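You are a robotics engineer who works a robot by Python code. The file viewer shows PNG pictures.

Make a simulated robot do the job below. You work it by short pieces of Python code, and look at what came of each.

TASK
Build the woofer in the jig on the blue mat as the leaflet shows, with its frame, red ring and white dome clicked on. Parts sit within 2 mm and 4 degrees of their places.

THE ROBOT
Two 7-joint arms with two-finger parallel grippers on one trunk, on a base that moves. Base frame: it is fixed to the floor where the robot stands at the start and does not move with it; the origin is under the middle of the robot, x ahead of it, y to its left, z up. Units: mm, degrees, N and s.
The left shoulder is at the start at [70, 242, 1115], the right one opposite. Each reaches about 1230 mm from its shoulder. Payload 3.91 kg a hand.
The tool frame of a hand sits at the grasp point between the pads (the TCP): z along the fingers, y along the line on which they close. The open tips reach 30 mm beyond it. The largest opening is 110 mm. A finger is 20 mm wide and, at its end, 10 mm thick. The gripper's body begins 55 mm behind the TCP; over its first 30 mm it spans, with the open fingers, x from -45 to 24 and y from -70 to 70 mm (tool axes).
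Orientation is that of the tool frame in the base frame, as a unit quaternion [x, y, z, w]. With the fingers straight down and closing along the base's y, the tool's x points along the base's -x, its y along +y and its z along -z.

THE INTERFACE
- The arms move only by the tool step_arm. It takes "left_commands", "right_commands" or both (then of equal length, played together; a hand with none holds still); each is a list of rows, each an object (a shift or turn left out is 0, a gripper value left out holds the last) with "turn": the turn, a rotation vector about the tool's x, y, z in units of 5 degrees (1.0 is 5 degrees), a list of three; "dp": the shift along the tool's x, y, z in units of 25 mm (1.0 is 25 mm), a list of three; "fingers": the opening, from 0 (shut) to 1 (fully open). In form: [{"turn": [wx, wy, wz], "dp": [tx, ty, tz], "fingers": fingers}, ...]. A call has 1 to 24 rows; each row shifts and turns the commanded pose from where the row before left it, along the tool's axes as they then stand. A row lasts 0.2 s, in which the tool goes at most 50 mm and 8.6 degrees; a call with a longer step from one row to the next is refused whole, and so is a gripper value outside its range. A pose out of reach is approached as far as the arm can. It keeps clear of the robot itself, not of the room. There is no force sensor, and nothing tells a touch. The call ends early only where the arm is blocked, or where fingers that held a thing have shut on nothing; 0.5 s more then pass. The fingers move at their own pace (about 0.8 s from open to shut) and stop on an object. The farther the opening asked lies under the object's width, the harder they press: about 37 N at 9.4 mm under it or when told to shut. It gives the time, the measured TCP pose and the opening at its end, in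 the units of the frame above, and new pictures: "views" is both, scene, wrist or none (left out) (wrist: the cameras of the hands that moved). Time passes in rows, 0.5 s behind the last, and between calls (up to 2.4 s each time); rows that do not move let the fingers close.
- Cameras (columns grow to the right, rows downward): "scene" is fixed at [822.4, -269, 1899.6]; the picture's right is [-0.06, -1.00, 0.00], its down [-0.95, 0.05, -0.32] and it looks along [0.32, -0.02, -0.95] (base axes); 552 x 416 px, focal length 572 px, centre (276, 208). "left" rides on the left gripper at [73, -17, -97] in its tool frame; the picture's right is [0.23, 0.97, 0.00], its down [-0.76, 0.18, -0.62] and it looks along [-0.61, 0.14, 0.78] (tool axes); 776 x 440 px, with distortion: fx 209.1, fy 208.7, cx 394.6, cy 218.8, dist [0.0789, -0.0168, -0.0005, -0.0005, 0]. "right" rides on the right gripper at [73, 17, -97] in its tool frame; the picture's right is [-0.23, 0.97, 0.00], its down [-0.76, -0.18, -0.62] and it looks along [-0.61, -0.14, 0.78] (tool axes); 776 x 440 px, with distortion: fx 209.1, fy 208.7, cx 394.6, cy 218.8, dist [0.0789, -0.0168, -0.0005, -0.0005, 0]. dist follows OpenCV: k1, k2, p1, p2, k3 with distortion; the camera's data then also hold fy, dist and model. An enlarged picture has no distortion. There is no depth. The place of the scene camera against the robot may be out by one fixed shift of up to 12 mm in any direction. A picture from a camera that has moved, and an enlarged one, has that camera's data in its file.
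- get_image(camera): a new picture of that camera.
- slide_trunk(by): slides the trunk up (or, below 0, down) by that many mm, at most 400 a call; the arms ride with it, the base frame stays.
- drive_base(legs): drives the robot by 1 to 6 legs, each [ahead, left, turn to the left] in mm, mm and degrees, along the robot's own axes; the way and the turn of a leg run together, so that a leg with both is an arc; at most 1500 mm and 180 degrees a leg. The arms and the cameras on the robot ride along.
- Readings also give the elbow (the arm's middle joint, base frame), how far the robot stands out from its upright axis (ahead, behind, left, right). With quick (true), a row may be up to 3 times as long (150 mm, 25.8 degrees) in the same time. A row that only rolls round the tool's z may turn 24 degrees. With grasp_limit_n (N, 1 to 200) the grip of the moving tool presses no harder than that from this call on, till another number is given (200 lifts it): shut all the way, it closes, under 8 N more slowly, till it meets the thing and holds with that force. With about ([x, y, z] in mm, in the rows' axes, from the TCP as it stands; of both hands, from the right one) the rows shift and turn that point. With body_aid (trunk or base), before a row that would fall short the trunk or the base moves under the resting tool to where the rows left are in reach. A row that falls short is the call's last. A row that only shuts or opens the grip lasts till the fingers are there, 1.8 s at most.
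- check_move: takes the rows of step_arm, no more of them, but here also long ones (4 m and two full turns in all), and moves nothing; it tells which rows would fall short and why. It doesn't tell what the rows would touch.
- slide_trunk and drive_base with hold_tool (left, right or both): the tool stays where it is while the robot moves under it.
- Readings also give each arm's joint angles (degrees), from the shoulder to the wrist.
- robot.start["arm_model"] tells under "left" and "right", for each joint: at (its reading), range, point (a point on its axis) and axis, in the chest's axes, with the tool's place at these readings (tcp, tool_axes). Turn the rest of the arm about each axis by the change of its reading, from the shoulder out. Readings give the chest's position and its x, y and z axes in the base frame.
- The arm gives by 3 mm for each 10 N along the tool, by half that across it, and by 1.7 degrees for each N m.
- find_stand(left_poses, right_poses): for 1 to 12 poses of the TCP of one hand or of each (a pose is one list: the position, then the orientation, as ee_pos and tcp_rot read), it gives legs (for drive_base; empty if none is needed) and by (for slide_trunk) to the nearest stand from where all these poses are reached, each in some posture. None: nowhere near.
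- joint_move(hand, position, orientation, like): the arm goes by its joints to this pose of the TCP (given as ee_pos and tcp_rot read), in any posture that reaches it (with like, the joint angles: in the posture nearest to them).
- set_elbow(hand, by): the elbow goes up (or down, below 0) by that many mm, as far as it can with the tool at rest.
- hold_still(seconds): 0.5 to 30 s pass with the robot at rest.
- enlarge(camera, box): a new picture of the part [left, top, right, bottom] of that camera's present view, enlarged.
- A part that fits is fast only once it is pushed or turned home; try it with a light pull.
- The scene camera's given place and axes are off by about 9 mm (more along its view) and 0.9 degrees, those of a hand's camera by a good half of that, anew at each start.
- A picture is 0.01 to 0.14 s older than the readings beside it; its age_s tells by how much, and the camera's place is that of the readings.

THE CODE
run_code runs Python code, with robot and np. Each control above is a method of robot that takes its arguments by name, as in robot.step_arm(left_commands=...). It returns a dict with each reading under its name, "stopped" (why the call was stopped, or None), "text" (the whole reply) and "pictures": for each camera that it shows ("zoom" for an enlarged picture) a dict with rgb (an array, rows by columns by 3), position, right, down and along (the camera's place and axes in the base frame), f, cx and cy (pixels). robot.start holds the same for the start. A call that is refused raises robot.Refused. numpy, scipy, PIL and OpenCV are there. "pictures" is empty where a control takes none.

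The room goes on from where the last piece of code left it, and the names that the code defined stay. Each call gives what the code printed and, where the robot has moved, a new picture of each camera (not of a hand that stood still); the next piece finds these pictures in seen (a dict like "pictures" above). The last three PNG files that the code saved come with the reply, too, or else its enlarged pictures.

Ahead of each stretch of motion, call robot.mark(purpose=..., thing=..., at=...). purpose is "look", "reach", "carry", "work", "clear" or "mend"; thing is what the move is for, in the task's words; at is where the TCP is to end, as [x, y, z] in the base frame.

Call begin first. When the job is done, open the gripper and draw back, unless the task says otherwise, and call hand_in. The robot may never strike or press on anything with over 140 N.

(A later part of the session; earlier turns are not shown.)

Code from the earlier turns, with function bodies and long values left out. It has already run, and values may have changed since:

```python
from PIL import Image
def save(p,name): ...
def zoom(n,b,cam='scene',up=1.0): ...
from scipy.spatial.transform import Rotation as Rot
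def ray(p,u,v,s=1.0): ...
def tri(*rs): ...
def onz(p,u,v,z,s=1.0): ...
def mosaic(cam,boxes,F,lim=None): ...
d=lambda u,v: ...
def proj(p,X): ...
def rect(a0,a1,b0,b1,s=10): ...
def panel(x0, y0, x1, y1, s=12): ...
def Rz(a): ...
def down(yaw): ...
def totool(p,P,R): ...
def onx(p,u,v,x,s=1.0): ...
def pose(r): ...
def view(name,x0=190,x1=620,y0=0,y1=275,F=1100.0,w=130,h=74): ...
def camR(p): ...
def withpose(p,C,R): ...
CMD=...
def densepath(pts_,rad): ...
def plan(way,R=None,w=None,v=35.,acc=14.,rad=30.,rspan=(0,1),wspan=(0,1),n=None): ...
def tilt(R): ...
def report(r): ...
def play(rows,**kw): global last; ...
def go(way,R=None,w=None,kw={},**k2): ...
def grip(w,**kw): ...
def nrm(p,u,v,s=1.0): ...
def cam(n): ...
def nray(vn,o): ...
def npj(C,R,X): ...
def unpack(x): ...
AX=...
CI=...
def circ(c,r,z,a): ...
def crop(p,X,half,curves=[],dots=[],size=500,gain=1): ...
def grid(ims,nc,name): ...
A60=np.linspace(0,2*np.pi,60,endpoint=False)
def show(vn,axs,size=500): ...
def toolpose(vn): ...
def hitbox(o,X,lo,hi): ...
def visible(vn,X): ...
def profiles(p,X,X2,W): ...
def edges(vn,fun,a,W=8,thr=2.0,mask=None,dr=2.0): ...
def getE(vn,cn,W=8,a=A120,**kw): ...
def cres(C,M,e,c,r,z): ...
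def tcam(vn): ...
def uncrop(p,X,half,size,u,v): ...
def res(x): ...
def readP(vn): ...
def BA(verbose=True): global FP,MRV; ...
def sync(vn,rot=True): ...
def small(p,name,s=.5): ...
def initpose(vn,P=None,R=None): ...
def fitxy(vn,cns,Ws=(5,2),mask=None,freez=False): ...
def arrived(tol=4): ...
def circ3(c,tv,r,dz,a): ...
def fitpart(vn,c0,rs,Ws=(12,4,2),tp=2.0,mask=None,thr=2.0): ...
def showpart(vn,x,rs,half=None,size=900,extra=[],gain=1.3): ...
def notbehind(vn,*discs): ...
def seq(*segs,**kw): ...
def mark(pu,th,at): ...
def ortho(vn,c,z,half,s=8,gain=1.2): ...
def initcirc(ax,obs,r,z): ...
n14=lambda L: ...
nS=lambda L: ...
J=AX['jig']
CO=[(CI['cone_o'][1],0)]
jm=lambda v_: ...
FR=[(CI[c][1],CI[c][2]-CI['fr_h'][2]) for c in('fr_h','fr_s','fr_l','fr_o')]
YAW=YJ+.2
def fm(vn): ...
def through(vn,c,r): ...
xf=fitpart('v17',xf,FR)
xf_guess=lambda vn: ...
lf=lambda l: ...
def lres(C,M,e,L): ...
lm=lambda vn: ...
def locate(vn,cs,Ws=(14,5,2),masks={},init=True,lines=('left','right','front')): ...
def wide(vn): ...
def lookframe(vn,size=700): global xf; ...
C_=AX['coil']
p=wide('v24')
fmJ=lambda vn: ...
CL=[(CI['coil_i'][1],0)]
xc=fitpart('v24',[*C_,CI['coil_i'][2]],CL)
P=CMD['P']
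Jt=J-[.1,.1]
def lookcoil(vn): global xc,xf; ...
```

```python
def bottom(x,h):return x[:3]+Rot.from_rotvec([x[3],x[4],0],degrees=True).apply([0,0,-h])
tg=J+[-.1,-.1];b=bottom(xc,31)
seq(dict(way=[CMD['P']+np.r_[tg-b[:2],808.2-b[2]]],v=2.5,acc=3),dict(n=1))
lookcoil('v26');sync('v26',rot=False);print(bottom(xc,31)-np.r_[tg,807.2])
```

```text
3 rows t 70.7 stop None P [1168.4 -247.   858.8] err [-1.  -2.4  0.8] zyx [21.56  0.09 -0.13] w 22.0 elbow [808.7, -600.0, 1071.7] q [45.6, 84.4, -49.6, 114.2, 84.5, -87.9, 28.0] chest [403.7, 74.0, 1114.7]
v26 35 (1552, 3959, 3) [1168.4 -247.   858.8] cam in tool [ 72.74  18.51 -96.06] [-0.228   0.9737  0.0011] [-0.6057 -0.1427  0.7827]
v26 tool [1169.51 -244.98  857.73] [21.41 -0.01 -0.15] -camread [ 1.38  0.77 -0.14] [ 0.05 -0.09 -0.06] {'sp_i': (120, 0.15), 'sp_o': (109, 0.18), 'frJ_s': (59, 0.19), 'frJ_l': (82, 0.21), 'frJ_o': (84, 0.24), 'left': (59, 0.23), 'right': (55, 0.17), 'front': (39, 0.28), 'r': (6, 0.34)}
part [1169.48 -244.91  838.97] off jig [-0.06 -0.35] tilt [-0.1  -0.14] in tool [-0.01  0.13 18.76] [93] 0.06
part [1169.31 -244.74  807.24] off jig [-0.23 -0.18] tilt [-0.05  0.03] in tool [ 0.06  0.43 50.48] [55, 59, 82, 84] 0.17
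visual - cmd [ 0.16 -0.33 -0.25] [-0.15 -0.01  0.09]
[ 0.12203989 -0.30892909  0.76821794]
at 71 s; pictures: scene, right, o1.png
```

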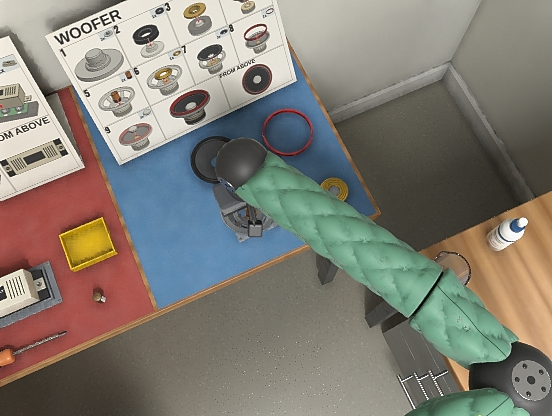

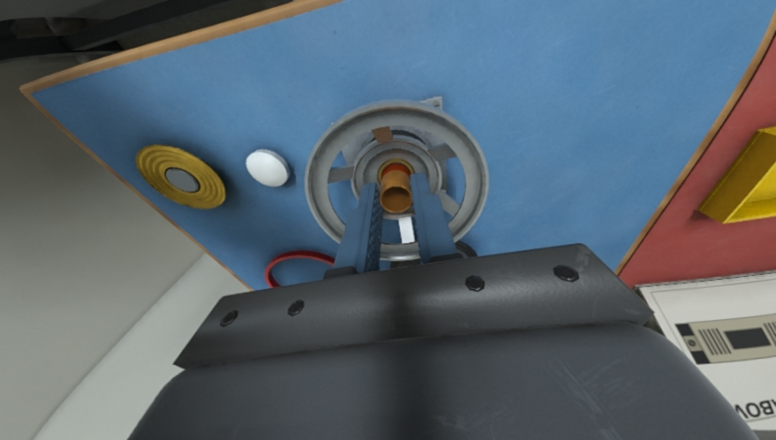

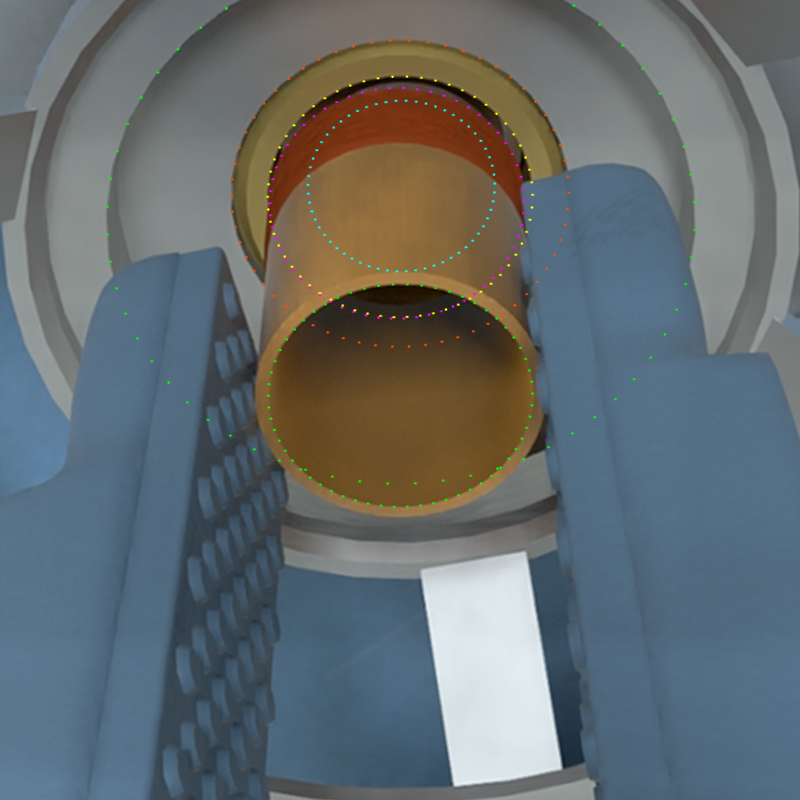

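```python
P=CMD['P']
seq(dict(way=[P+[-.15,.2,-.6],P+[-.15,.2,-12.3]],v=3,acc=1.5,rad=.3))
lookcoil('v27');print(bottom(xc,31)-np.r_[tg,796.1],CMD['P'])
```

```text
6 rows t 72.3 stop None P [1169.9 -244.9  847.6] err [ 0.5 -0.1  2.2] zyx [21.56  0.09 -0.13] w 22.0 elbow [806.3, -603.2, 1074.6] q [44.8, 84.3, -50.0, 114.0, 83.9, -86.8, 27.9] chest [403.4, 74.2, 1114.7]
v27 35 (1552, 3959, 3) [1169.9 -244.9  847.6] cam in tool [ 73.05  16.91 -95.76] [-0.2268  0.9739 -0.0015] [-0.6103 -0.1411  0.7795]
v27 tool [1169.57 -244.68  846.01] [21.4   0.01 -0.14] -camread [-0.81  0.16 -0.75] [-0.12  0.21 -0.14] {'sp_i': (120, 0.16), 'sp_o': (113, 0.25), 'frJ_s': (67, 0.24), 'frJ_l': (79, 0.27), 'frJ_o': (77, 0.31), 'left': (51, 0.36), 'right': (50, 0.26), 'front': (39, 0.17), 'r': (6, 0.5)}
part [1169.57 -244.59  827.18] off jig [ 0.03 -0.04] tilt [-0.05 -0.43] in tool [-0.05  0.12 18.82] [93] 0.06
part [1169.32 -244.76  807.23] off jig [-0.22 -0.2 ] tilt [-0.08  0.01] in tool [ 0.22  0.1  38.77] [39, 67, 79, 77] 0.22
[0.36425956 0.03419137 0.08352677] [1169.36379161 -244.77814775  845.42510794]
at 72 s; pictures: scene, right, o1.png
```

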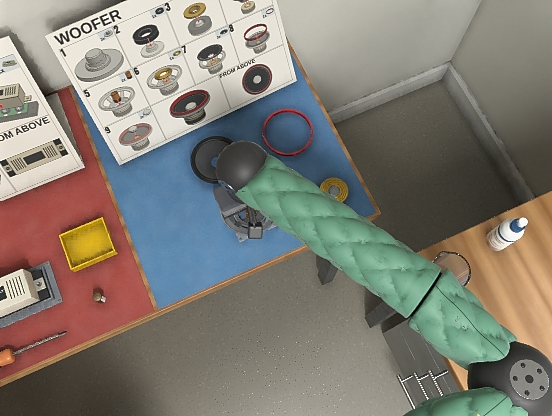

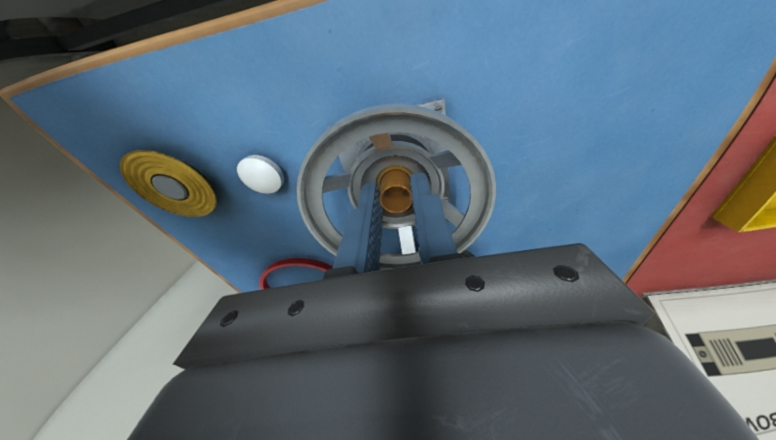

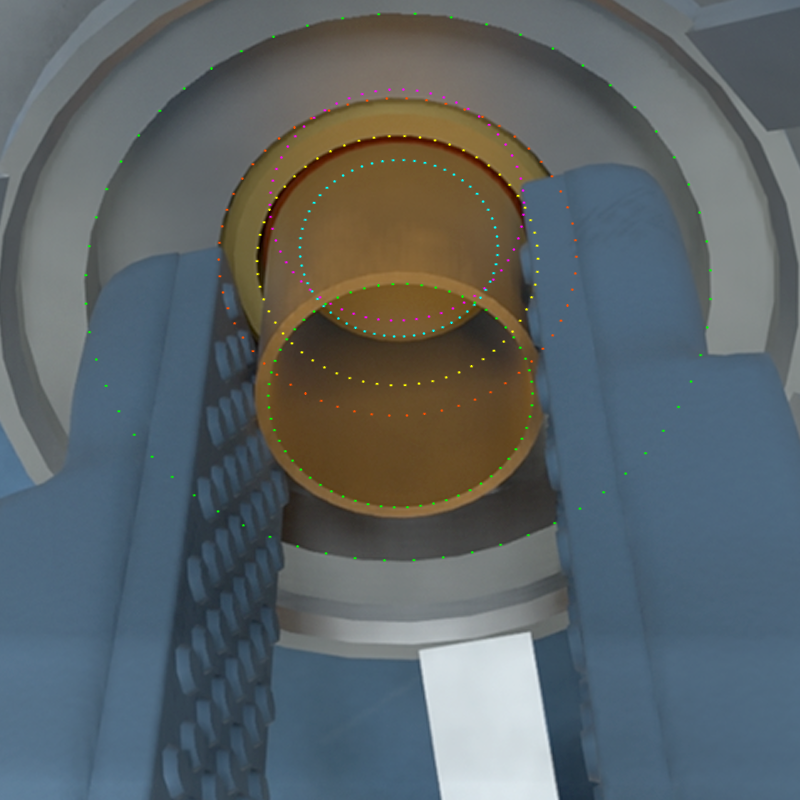

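```python
sync('v27',rot=False);P=CMD['P'];SPc=AX['spider']
mark("clear","voice coil",P);grip(31)
mark("reach","yellow spider",[*SPc,819])
seq(dict(way=[[P[0],P[1],894],[*SPc,894],[*SPc,833]],w=72,v=32,acc=10,rad=20,wspan=(.2,.7)),dict(n=1))
p=wide('v28')
lm=lambda vn:notbehind(vn,([*AX['spider'],792],34),([*AX['ring'],788],58))
locate('v28',['sp_i','sp_o','ring_o','ring_i','dome','frJ_o'],lines=('right','front'),masks={'all':fmJ('v28'),'frJ_o':None});sync('v28',rot=False)
c=CI['sp_o']
ims=[crop(cam(v_),[*SPc,c[2]],38,[circ(SPc,c[1],c[2],A60),circ(SPc,c[1],c[2]-2,A60)],size=800,gain=1.4) for v_ in('v28','v2')];grid(ims,2,'o1.png')
```

```text
visual - cmd [0.21 0.1  0.58] [-0.14  0.01  0.09]
t 72.8 stop None P [1168.9 -245.2  847.1] err [-0.7 -0.5  1.1] zyx [21.56 -0.27 -0.18] w 30.9 elbow [807.3, -602.8, 1076.1] q [44.7, 84.4, -50.1, 114.2, 83.6, -86.4, 28.0] chest [403.6, 74.0, 1114.6]
13 rows t 75.6 stop None P [1207.7 -417.8  833.8] err [-1.3 -1.   0.8] zyx [21.56  0.11 -0.02] w 71.7 elbow [756.0, -624.7, 1132.2] q [40.2, 93.2, -51.5, 101.0, 90.0, -78.1, 8.2] chest [402.4, 72.9, 1114.2]
v28 35 (1552, 3959, 3) [1207.7 -417.8  833.8] cam in tool [ 72.5   17.32 -95.45] [-0.2292  0.9734  0.002 ] [-0.6069 -0.1446  0.7816]
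v28 tool [1208.48 -416.88  832.9 ] [21.49  0.16 -0.01] -camread [0.18 0.83 0.49] [0.12 0.18 0.09] {'sp_i': (120, 0.07), 'sp_o': (114, 0.25), 'dome': (83, 0.27), 'frJ_o': (18, 1.66), 'right': (33, 0.14), 'front': (26, 0.26), 'r': (6, 0.42)}
visual - cmd [-0.48 -0.08 -0.1 ] [-0.01  0.16  0.17]
at 76 s; pictures: scene, right, o1.png
```

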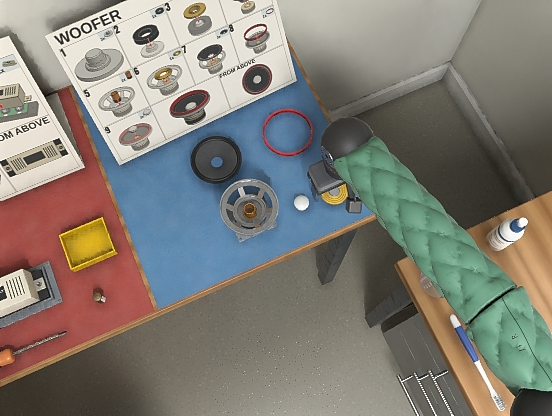

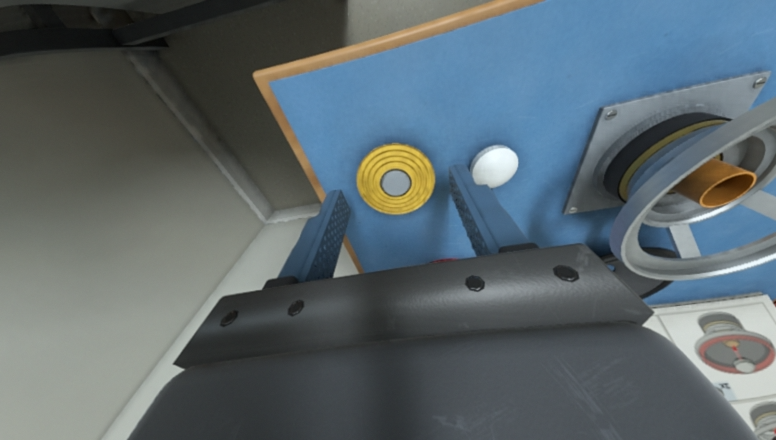

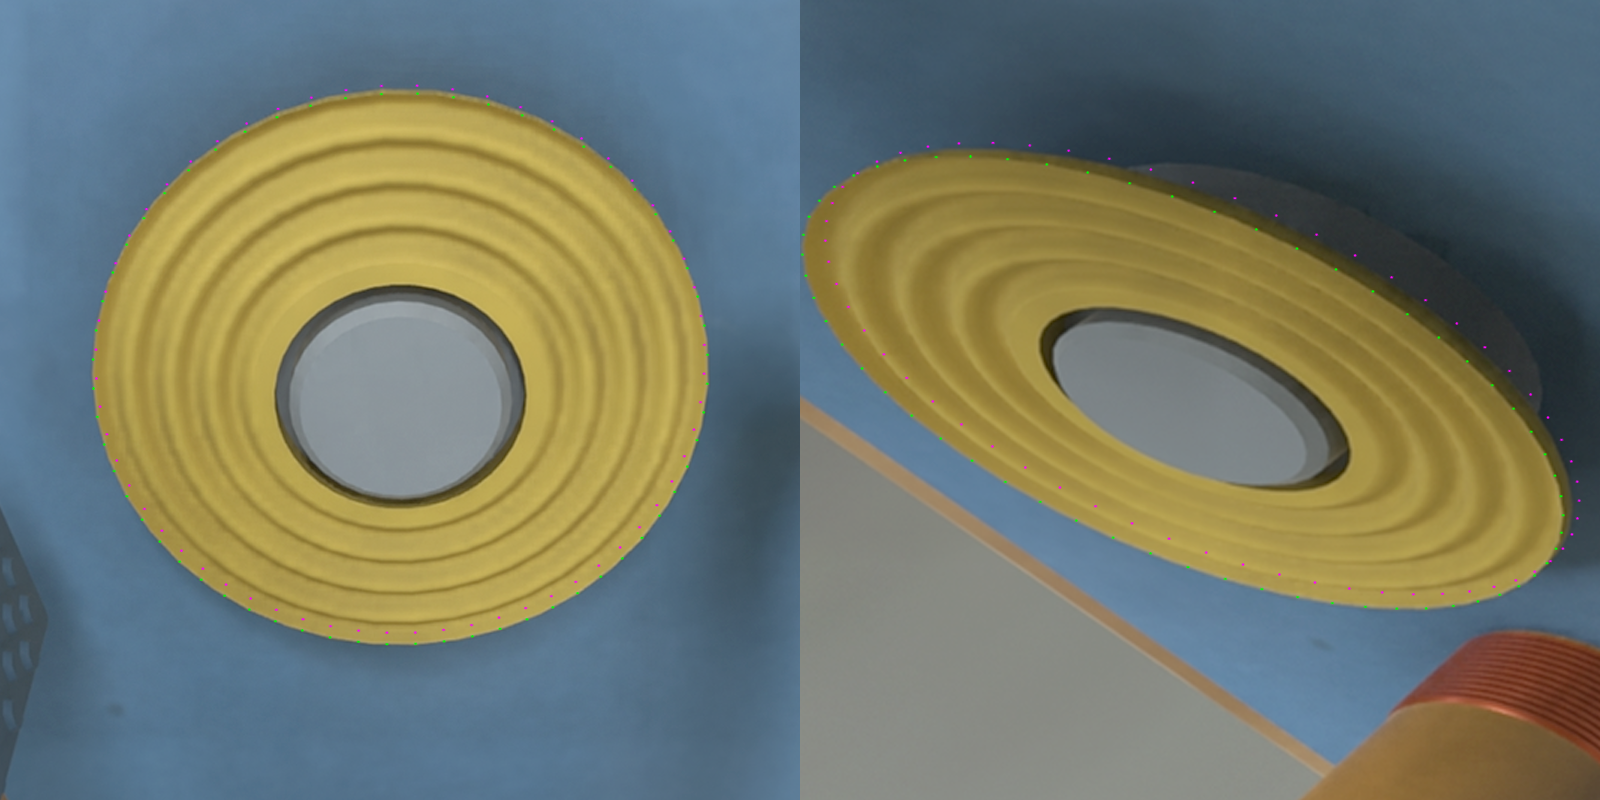

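```python
go([[*SPc,818.5]],v=7,acc=6)
if arrived(): grip(0,grasp_limit_n=10)
p=wide('v29')
locate('v29',['sp_i','dome','sB','sC'],lines=('right','front'),masks={'all':fmJ('v29')});sync('v29',rot=False)
SPD=[(CI['sp_i'][1],0),(CI['sp_o'][1],-.2,np.radians(YAW+np.linspace(-100,100,70)))]
xs=fitpart('v29',[*SPc,CI['sp_i'][2]],SPD)
Image.fromarray(showpart('v29',xs,SPD,size=800)).save('o1.png')
```

```text
4 rows t 76.7 stop None P [1208.6 -417.6  818.4] err [-0.4 -0.8 -0.1] zyx [21.56  0.11 -0.02] w 71.7 elbow [758.6, -623.1, 1125.1] q [39.4, 92.7, -52.0, 100.6, 89.5, -76.9, 8.2] chest [402.4, 72.9, 1114.2]
t 78.1 stop None P [1208.8 -417.3  818.6] err [-0.2 -0.5  0.1] zyx [21.56 -0.11  0.02] w 58.5 elbow [759.2, -626.6, 1127.7] q [39.4, 92.8, -52.0, 100.6, 89.6, -76.6, 8.2] chest [402.5, 72.9, 1114.2]
v29 35 (1552, 3959, 3) [1208.8 -417.3  818.6] cam in tool [ 71.29  17.46 -95.75] [-0.2269  0.974  -0.0004] [-0.6074 -0.1411  0.7817]
v29 tool [1209.38 -416.06  817.88] [21.46 -0.13 -0.16] -camread [-1.02  0.17  0.39] [-0.21  0.08 -0.07] {'sp_i': (49, 1.08), 'dome': (105, 0.71), 'sB': (91, 0.19), 'sC': (94, 1.07), 'right': (25, 0.16), 'front': (23, 0.17), 'r': (6, 0.38)}
visual - cmd [ 0.42  0.74 -0.62] [-0.16 -0.13  0.15]
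part [1209.27 -416.09  791.99] off jig [  39.73 -171.53] tilt [-0.56 -0.02] in tool [ 0.14  0.11 25.89] [120, 51] 0.11
at 78 s; pictures: scene, right, o1.png
```

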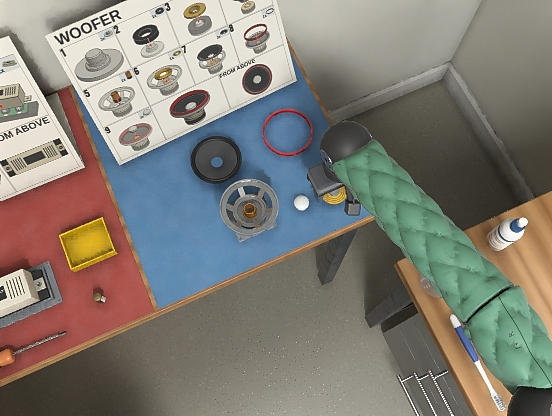

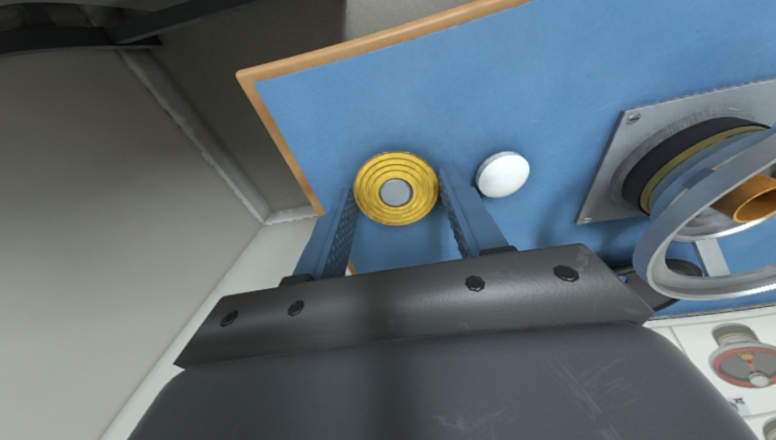

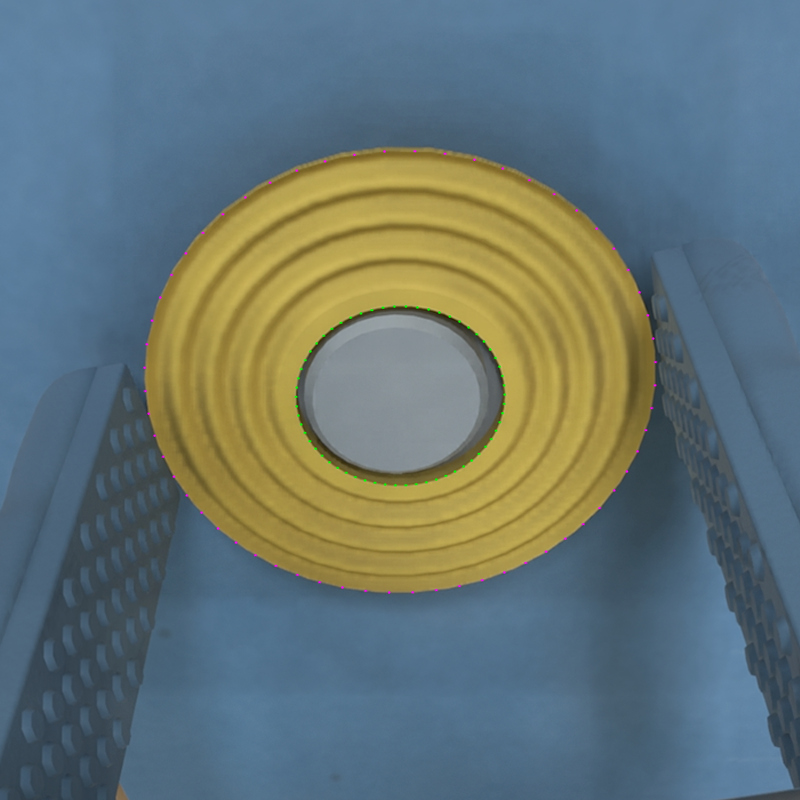

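```python
P=CMD['P'];mark("carry","yellow spider",[*J,850])
go([P+[0,0,12]],v=6,acc=4)
p=wide('v30')
locate('v30',['dome','sB','sC'],lines=('right','front'),masks={'all':fmJ('v30')});sync('v30',rot=False)
xs=fitpart('v30',toolpose('v30')[0]-[0,0,25.9],SPD)
Image.fromarray(showpart('v30',xs,SPD,size=600)).save('o1.png')
```

```text
4 rows t 79.3 stop None P [1209.1 -418.3  831.4] err [-0.3 -2.2  1.5] zyx [21.56 -0.11  0.02] w 58.5 elbow [756.0, -629.0, 1132.1] q [39.8, 93.1, -51.4, 100.9, 90.0, -77.7, 8.1] chest [402.4, 72.9, 1114.2]
v30 35 (1552, 3959, 3) [1209.1 -418.3  831.4] cam in tool [ 73.16  17.34 -96.75] [-0.2268  0.9739 -0.0016] [-0.6075 -0.1402  0.7819]
v30 tool [1209.47 -416.71  830.37] [21.47 -0.18 -0.16] -camread [ 0.52  1.2  -0.9 ] [-0.27  0.01 -0.07] {'dome': (112, 0.7), 'sB': (99, 0.27), 'sC': (84, 0.71), 'right': (30, 0.23), 'front': (25, 0.42), 'r': (6, 0.39)}
visual - cmd [ 0.09 -0.65  0.49] [-0.16 -0.18  0.16]
part [1209.37 -416.73  804.48] off jig [  39.83 -172.17] tilt [-0.55 -0.08] in tool [ 0.15  0.12 25.89] [120, 51] 0.13
at 79 s; pictures: scene, right, o1.png
```

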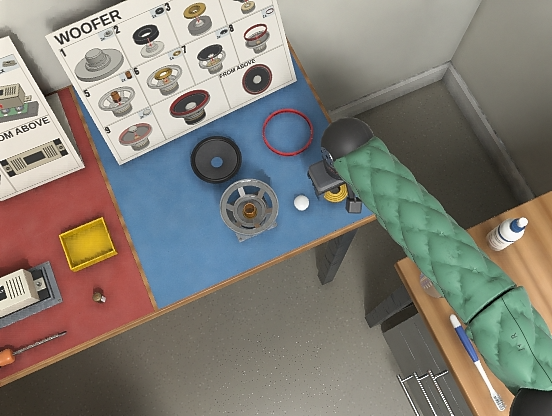

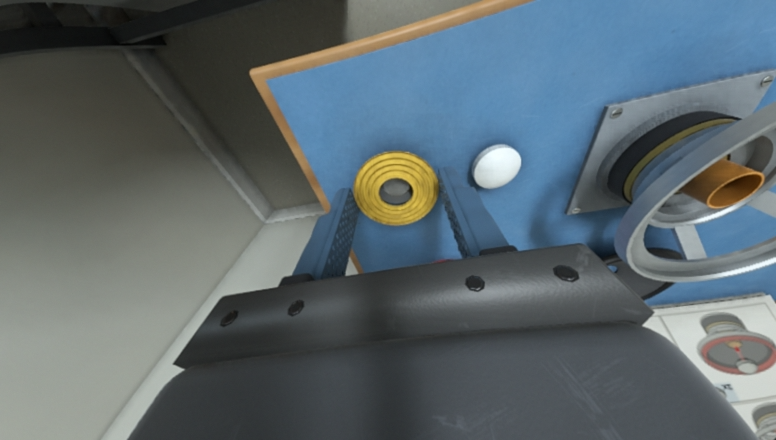

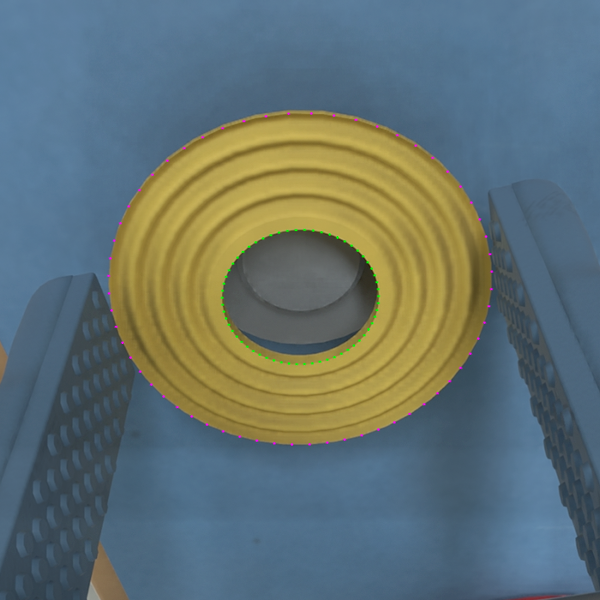

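```python
P=CMD['P'];Jt=J+[.2,-.4]
seq(dict(way=[[P[0],P[1],894],[*Jt,894],[*Jt,858]],v=28,acc=8,rad=18),dict(n=1))
AX['coJ']=J.copy();CI['coJ']=['coJ',CI['coil_i'][1],827.18]
lm=lambda vn:notbehind(vn,([*AX['spider'],785],28),([*AX['ring'],788],58))
def lookspider(vn):
    global xs,xf
    p=wide(vn)
    P=readP(vn)[0];cm_=notbehind(vn,(P-[0,0,26],32))
    locate(vn,['frJ_l','frJ_o','dome'],masks={'all':fmJ(vn),'frJ_l':cm_,'frJ_o':cm_})
    xs=fitpart(vn,toolpose(vn)[0]-[0,0,25.9],SPD)
    xf=fitpart(vn,xf,FR[2:],mask=cm_,tp=.05)
    Image.fromarray(showpart(vn,xs,SPD,half=55,size=800,extra=['coJ','frJ_l'])).save('o1.png')
lookspider('v31');sync('v31',rot=False)
fitxy('v31',['coJ'],mask=through('v31',xs[:3]-[0,0,1],11.2));print(AX['coJ']-J)
```

```text
14 rows t 82.2 stop None P [1169.1 -245.4  858.7] err [-0.6 -0.4  0.7] zyx [21.56 -0.11  0.02] w 58.5 elbow [806.8, -602.7, 1079.0] q [47.7, 84.7, -51.9, 114.3, 84.7, -87.3, 27.9] chest [403.1, 74.5, 1112.5]
v31 35 (1552, 3959, 3) [1169.1 -245.4  858.7] cam in tool [ 73.24  17.15 -94.45] [-0.2263  0.9741 -0.0008] [-0.6078 -0.1405  0.7815]
v31 tool [1169.48 -244.83  857.19] [21.45 -0.19  0.03] -camread [0.46 0.41 0.88] [-0.05  0.04 -0.12] {'frJ_l': (83, 0.23), 'frJ_o': (90, 0.27), 'dome': (119, 0.66), 'left': (59, 0.29), 'right': (61, 0.2), 'front': (39, 0.17), 'r': (6, 0.23)}
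part [1169.34 -244.76  831.36] off jig [-0.2  -0.21] tilt [-0.38 -0.06] in tool [ 0.18  0.13 25.83] [120, 51] 0.14
part [1169.33 -244.76  807.23] off jig [-0.21 -0.21] tilt [-0.03  0.01] in tool [ 0.28  0.15 49.96] [83, 90] 0.21
visual - cmd [-0.26  0.12 -0.81] [ 0.03 -0.19  0.14]
coJ [1169.66 -244.72] [827.18] 113 0.29
[ 0.12439315 -0.17201008]
at 82 s; pictures: scene, right, o1.png
```

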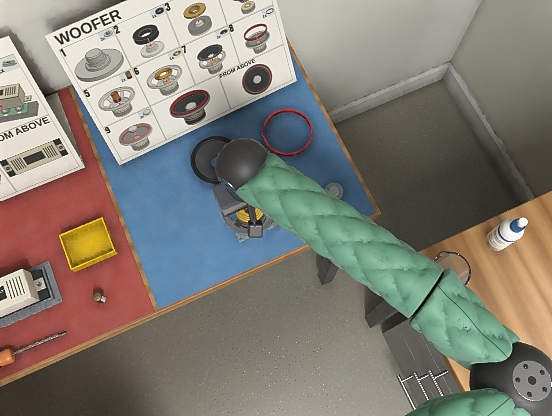

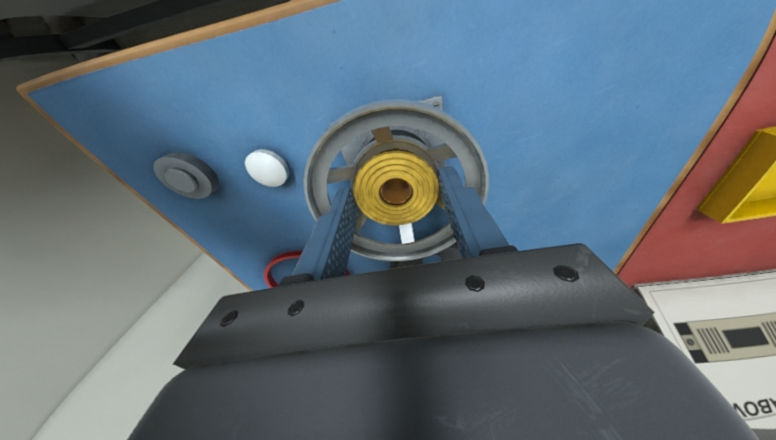

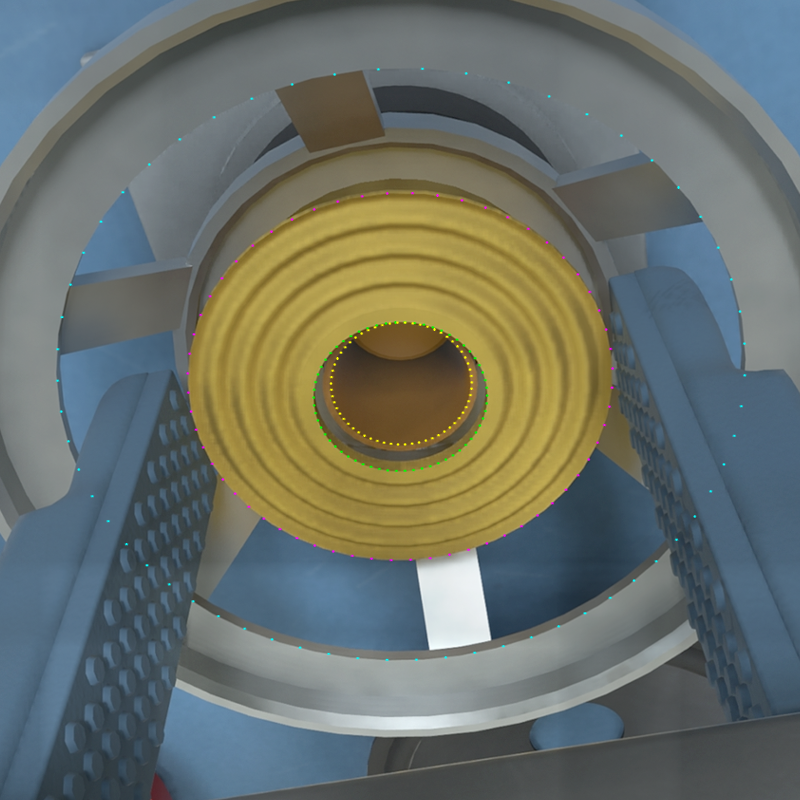

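```python
P=CMD['P']
seq(dict(way=[np.r_[P[:2]+[.05,0],849.9]],v=3,acc=2))
lookspider('v32');sync('v32',rot=False)
```

```text
4 rows t 83.3 stop None P [1168.5 -245.1  850.4] err [-1.  -0.3  0.5] zyx [21.56 -0.11  0.02] w 58.5 elbow [808.6, -600.4, 1074.3] q [47.3, 84.6, -52.1, 114.2, 84.3, -86.7, 28.0] chest [403.1, 74.5, 1112.5]
v32 35 (1552, 3959, 3) [1168.5 -245.1  850.4] cam in tool [ 73.27  17.06 -96.85] [-0.2264  0.974   0.0008] [-0.6062 -0.1416  0.7826]
v32 tool [1169.58 -244.26  849.8 ] [21.46 -0.18  0.07] -camread [ 1.31  0.97 -0.48] [ 0.1  -0.04 -0.11] {'frJ_l': (82, 0.27), 'frJ_o': (74, 0.35), 'dome': (119, 0.64), 'left': (54, 0.37), 'right': (61, 0.22), 'front': (39, 0.18), 'r': (6, 0.48)}
part [1169.46 -244.18  823.93] off jig [-0.08  0.37] tilt [-0.32 -0.1 ] in tool [ 0.17  0.12 25.86] [102, 49] 0.16
part [1169.33 -244.77  807.22] off jig [-0.21 -0.21] tilt [-0.04  0.02] in tool [ 0.57 -0.37 42.57] [83, 74] 0.22
visual - cmd [ 0.05  0.56 -0.1 ] [ 0.07 -0.18  0.14]
at 83 s; pictures: scene, right, o1.png
```

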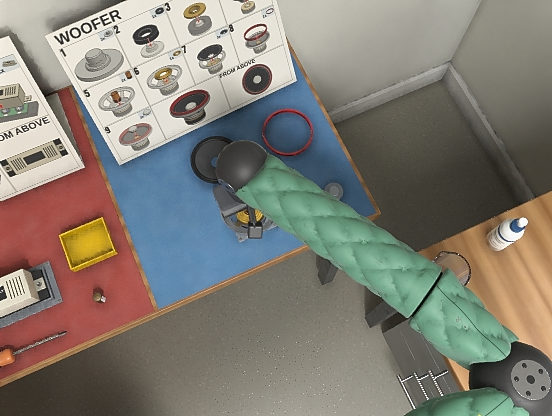

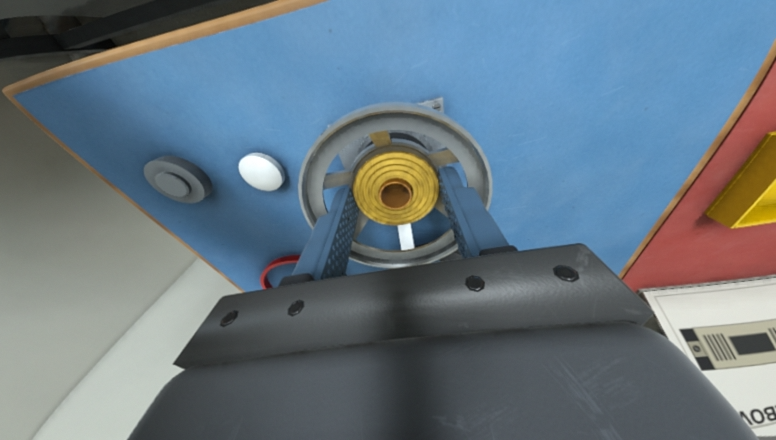

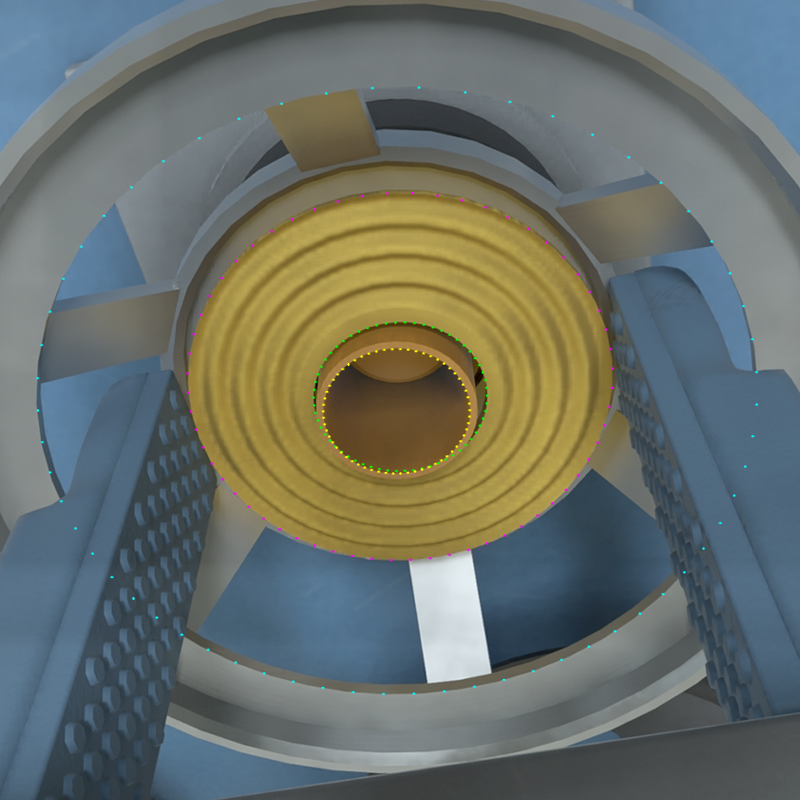

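```python
P=CMD['P']
go([P+[-.08,-.4,-.1]])
mark("clear","yellow spider",CMD['P']);grip(63.5)
p=wide('v33')
locate('v33',['frJ_l','frJ_o','coJ'],masks={'all':fmJ('v33'),'frJ_l':None,'frJ_o':None,'coJ':None});sync('v33',rot=False)
cm_=notbehind('v33',([*J,827.2],11.6),([*J,823],11.4),([*J,819],11.2))
xs=fitpart('v33',[*xf[:2],817.2],SPD,mask=cm_)
Image.fromarray(showpart('v33',xs,SPD,half=45,size=900,extra=['coJ','frJ_l'])).save('o1.png')
```

```text
1 rows t 83.8 stop None P [1169.  -247.5  850.4] err [-0.5 -2.8  0.7] zyx [21.56 -0.09  0.13] w 58.5 elbow [805.5, -600.8, 1077.8] q [47.2, 84.7, -52.1, 114.1, 84.4, -86.6, 27.8] chest [403.1, 74.5, 1112.5]
t 84.6 stop None P [1167.5 -244.8  850.8] err [-2.  -0.1  1.1] zyx [21.56 -0.2  -0.43] w 63.5 elbow [803.4, -598.7, 1076.2] q [47.3, 84.5, -52.1, 114.2, 84.0, -87.2, 28.1] chest [403.0, 74.5, 1112.5]
v33 35 (1552, 3959, 3) [1167.5 -244.8  850.8] cam in tool [ 71.35  15.28 -95.76] [-0.2278  0.9738  0.0001] [-0.6048 -0.1415  0.7838]
v33 tool [1169.37 -244.83  850.05] [21.44 -0.1  -0.4 ] -camread [-0.19  1.12  0.57] [ 0.05  0.03 -0.04] {'frJ_l': (79, 0.22), 'frJ_o': (71, 0.37), 'coJ': (120, 0.36), 'left': (53, 0.39), 'right': (59, 0.11), 'front': (39, 0.13), 'r': (6, 0.22)}
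visual - cmd [-0.13 -0.17  0.35] [-0.4  -0.1   0.13]
part [1170.05 -244.38  817.55] off jig [0.51 0.17] tilt [ 0.48 -0.92] in tool [-0.83  0.4  32.49] [64, 65] 0.24
at 85 s; pictures: scene, right, o1.png
```

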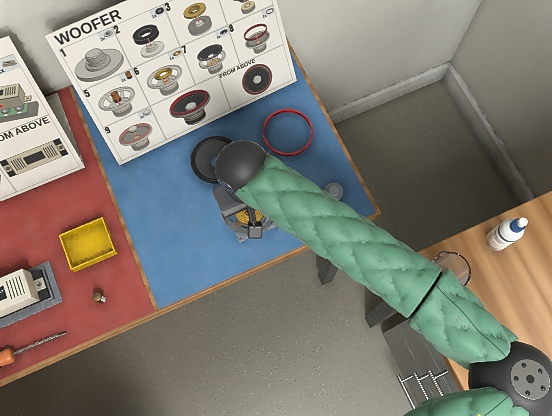

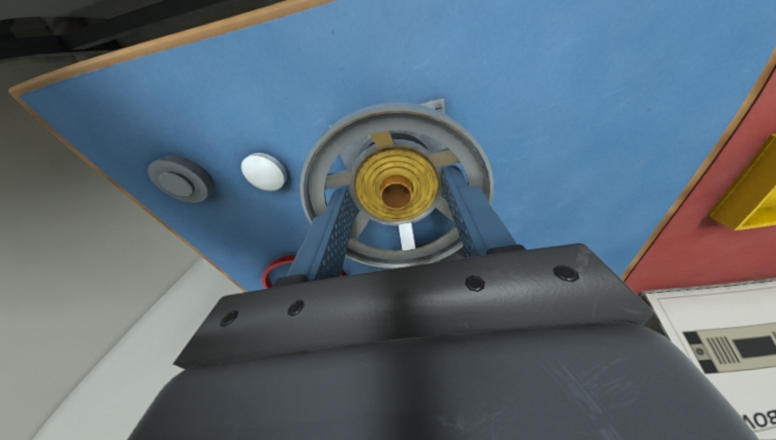

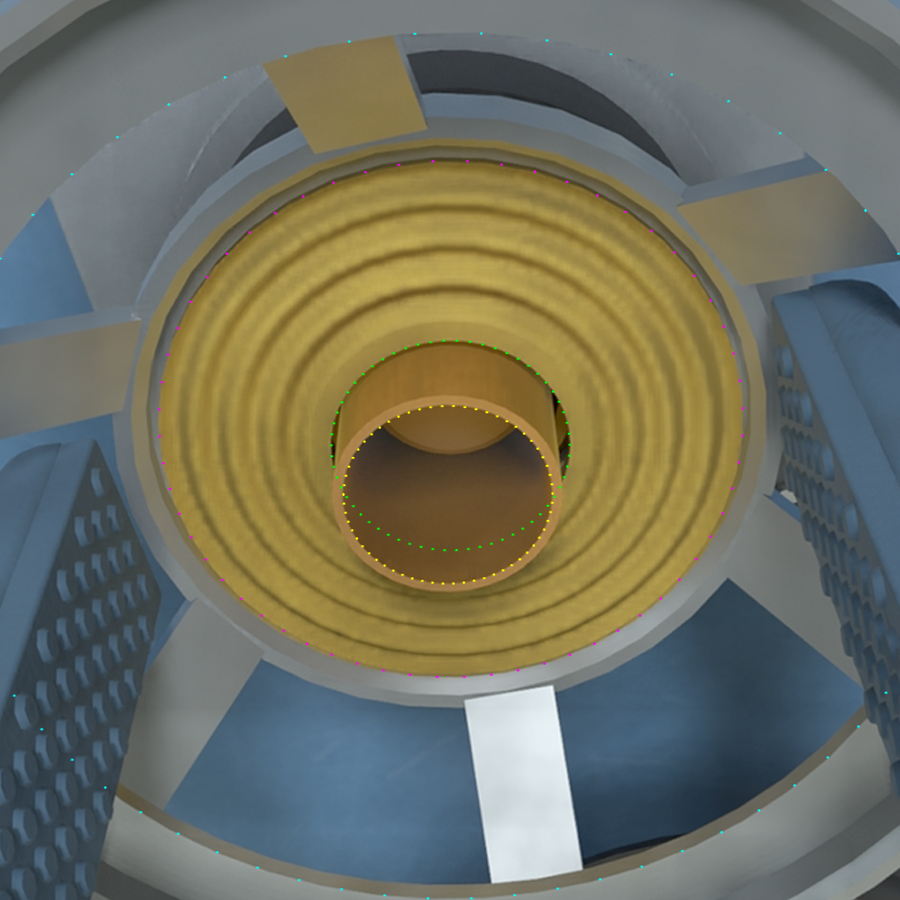

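```python
SPF=[(CI['sp_i'][1],0),(CI['sp_o'][1],-.3)]
for v_,g in(('v28',[*SPc,791.6]),('v32',[*J,823.9]),('v33',xs)):
    x_=fitpart(v_,g,SPF,mask=cm_ if v_=='v33' else None,Ws=(5,2))
x2=fitpart('v33',xf,FR[2:],tp=2)
Image.fromarray(crop(cam('v33'),xs[:3],36,size=1400,gain=1.2)).save('o1.png')
```

```text
part [1208.86 -416.83  791.76] off jig [  39.32 -172.28] tilt [ 0.05 -0.12] in tool [-0.48 -0.12 41.13] [120, 120] 0.16
part [1169.5  -244.18  823.9 ] off jig [-0.04  0.37] tilt [-0.22 -0.29] in tool [ 0.13  0.11 25.9 ] [105, 87] 0.23
part [1170.07 -244.39  817.61] off jig [0.53 0.16] tilt [ 0.47 -0.95] in tool [-0.84  0.39 32.43] [64, 111] 0.3
part [1169.32 -244.7   807.23] off jig [-0.22 -0.14] tilt [-0.05  0.03] in tool [-0.05  0.45 42.82] [81, 71] 0.19
at 85 s; pictures: o1.png
```

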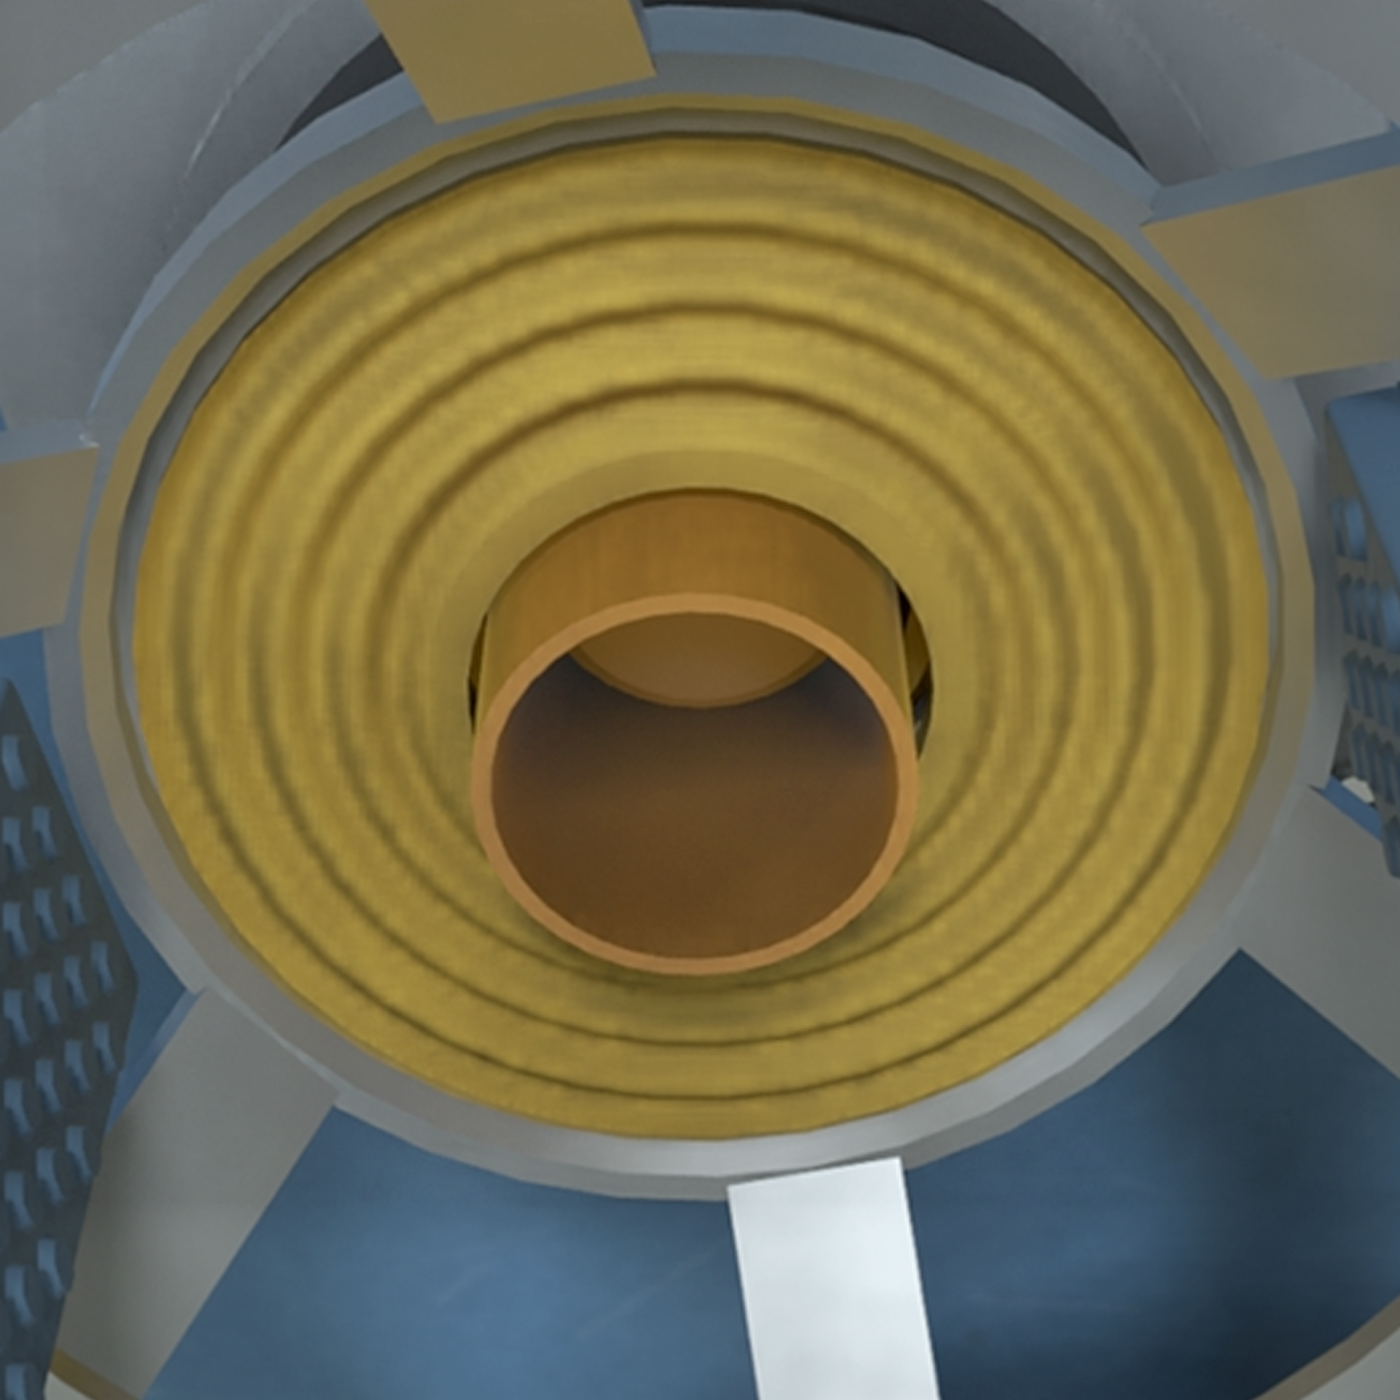

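```python
P=CMD['P'];K=AX['cone']
mark("reach","black cone",[*K,822.4])
seq(dict(way=[[P[0],P[1],892],[*K,892],[*K,832]],w=110,v=30,acc=10,rad=18,wspan=(.18,.65)),dict(n=1))
p=wide('v34')
locate('v34',['cone_o','ring_o','ring_i','frJ_o'],lines=('right','left'),masks={'all':fmJ('v34'),'frJ_o':None});sync('v34',rot=False)
xk=fitpart('v34',[*K,795],CO)
Image.fromarray(showpart('v34',xk,CO+[(CO[0][0],-1.5)],half=68,size=1300,gain=1.6)).save('o1.png')
```

```text
12 rows t 87.2 stop None P [1289.7 -180.4  833. ] err [-1.5  0.2  1. ] zyx [21.68 -0.36 -0.05] w 109.7 elbow [905.1, -515.0, 990.5] q [52.1, 67.7, -50.2, 97.9, 76.5, -95.2, 24.2] chest [404.3, 75.0, 1114.4]
v34 35 (1552, 3959, 3) [1289.7 -180.4  833. ] cam in tool [ 72.43  17.29 -96.66] [-0.2286  0.9735  0.0013] [-0.6048 -0.1431  0.7834]
v34 tool [1290.67 -180.86  831.13] [21.48 -0.44 -0.1 ] -camread [ 0.59 -0.63 -1.46] [ 0.04 -0.12 -0.07] {'cone_o': (107, 0.34), 'ring_o': (99, 0.15), 'ring_i': (103, 0.22), 'frJ_o': (23, 0.69), 'right': (38, 0.51), 'r': (6, 0.32)}
visual - cmd [-0.53 -0.29 -0.87] [-0.1  -0.44  0.17]
part [1291.21 -180.43  794.62] off jig [121.67  64.12] tilt [ 0.02 -0.41] in tool [-0.41  0.37 36.51] [120] 0.22
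at 87 s; pictures: scene, right, o1.png
```

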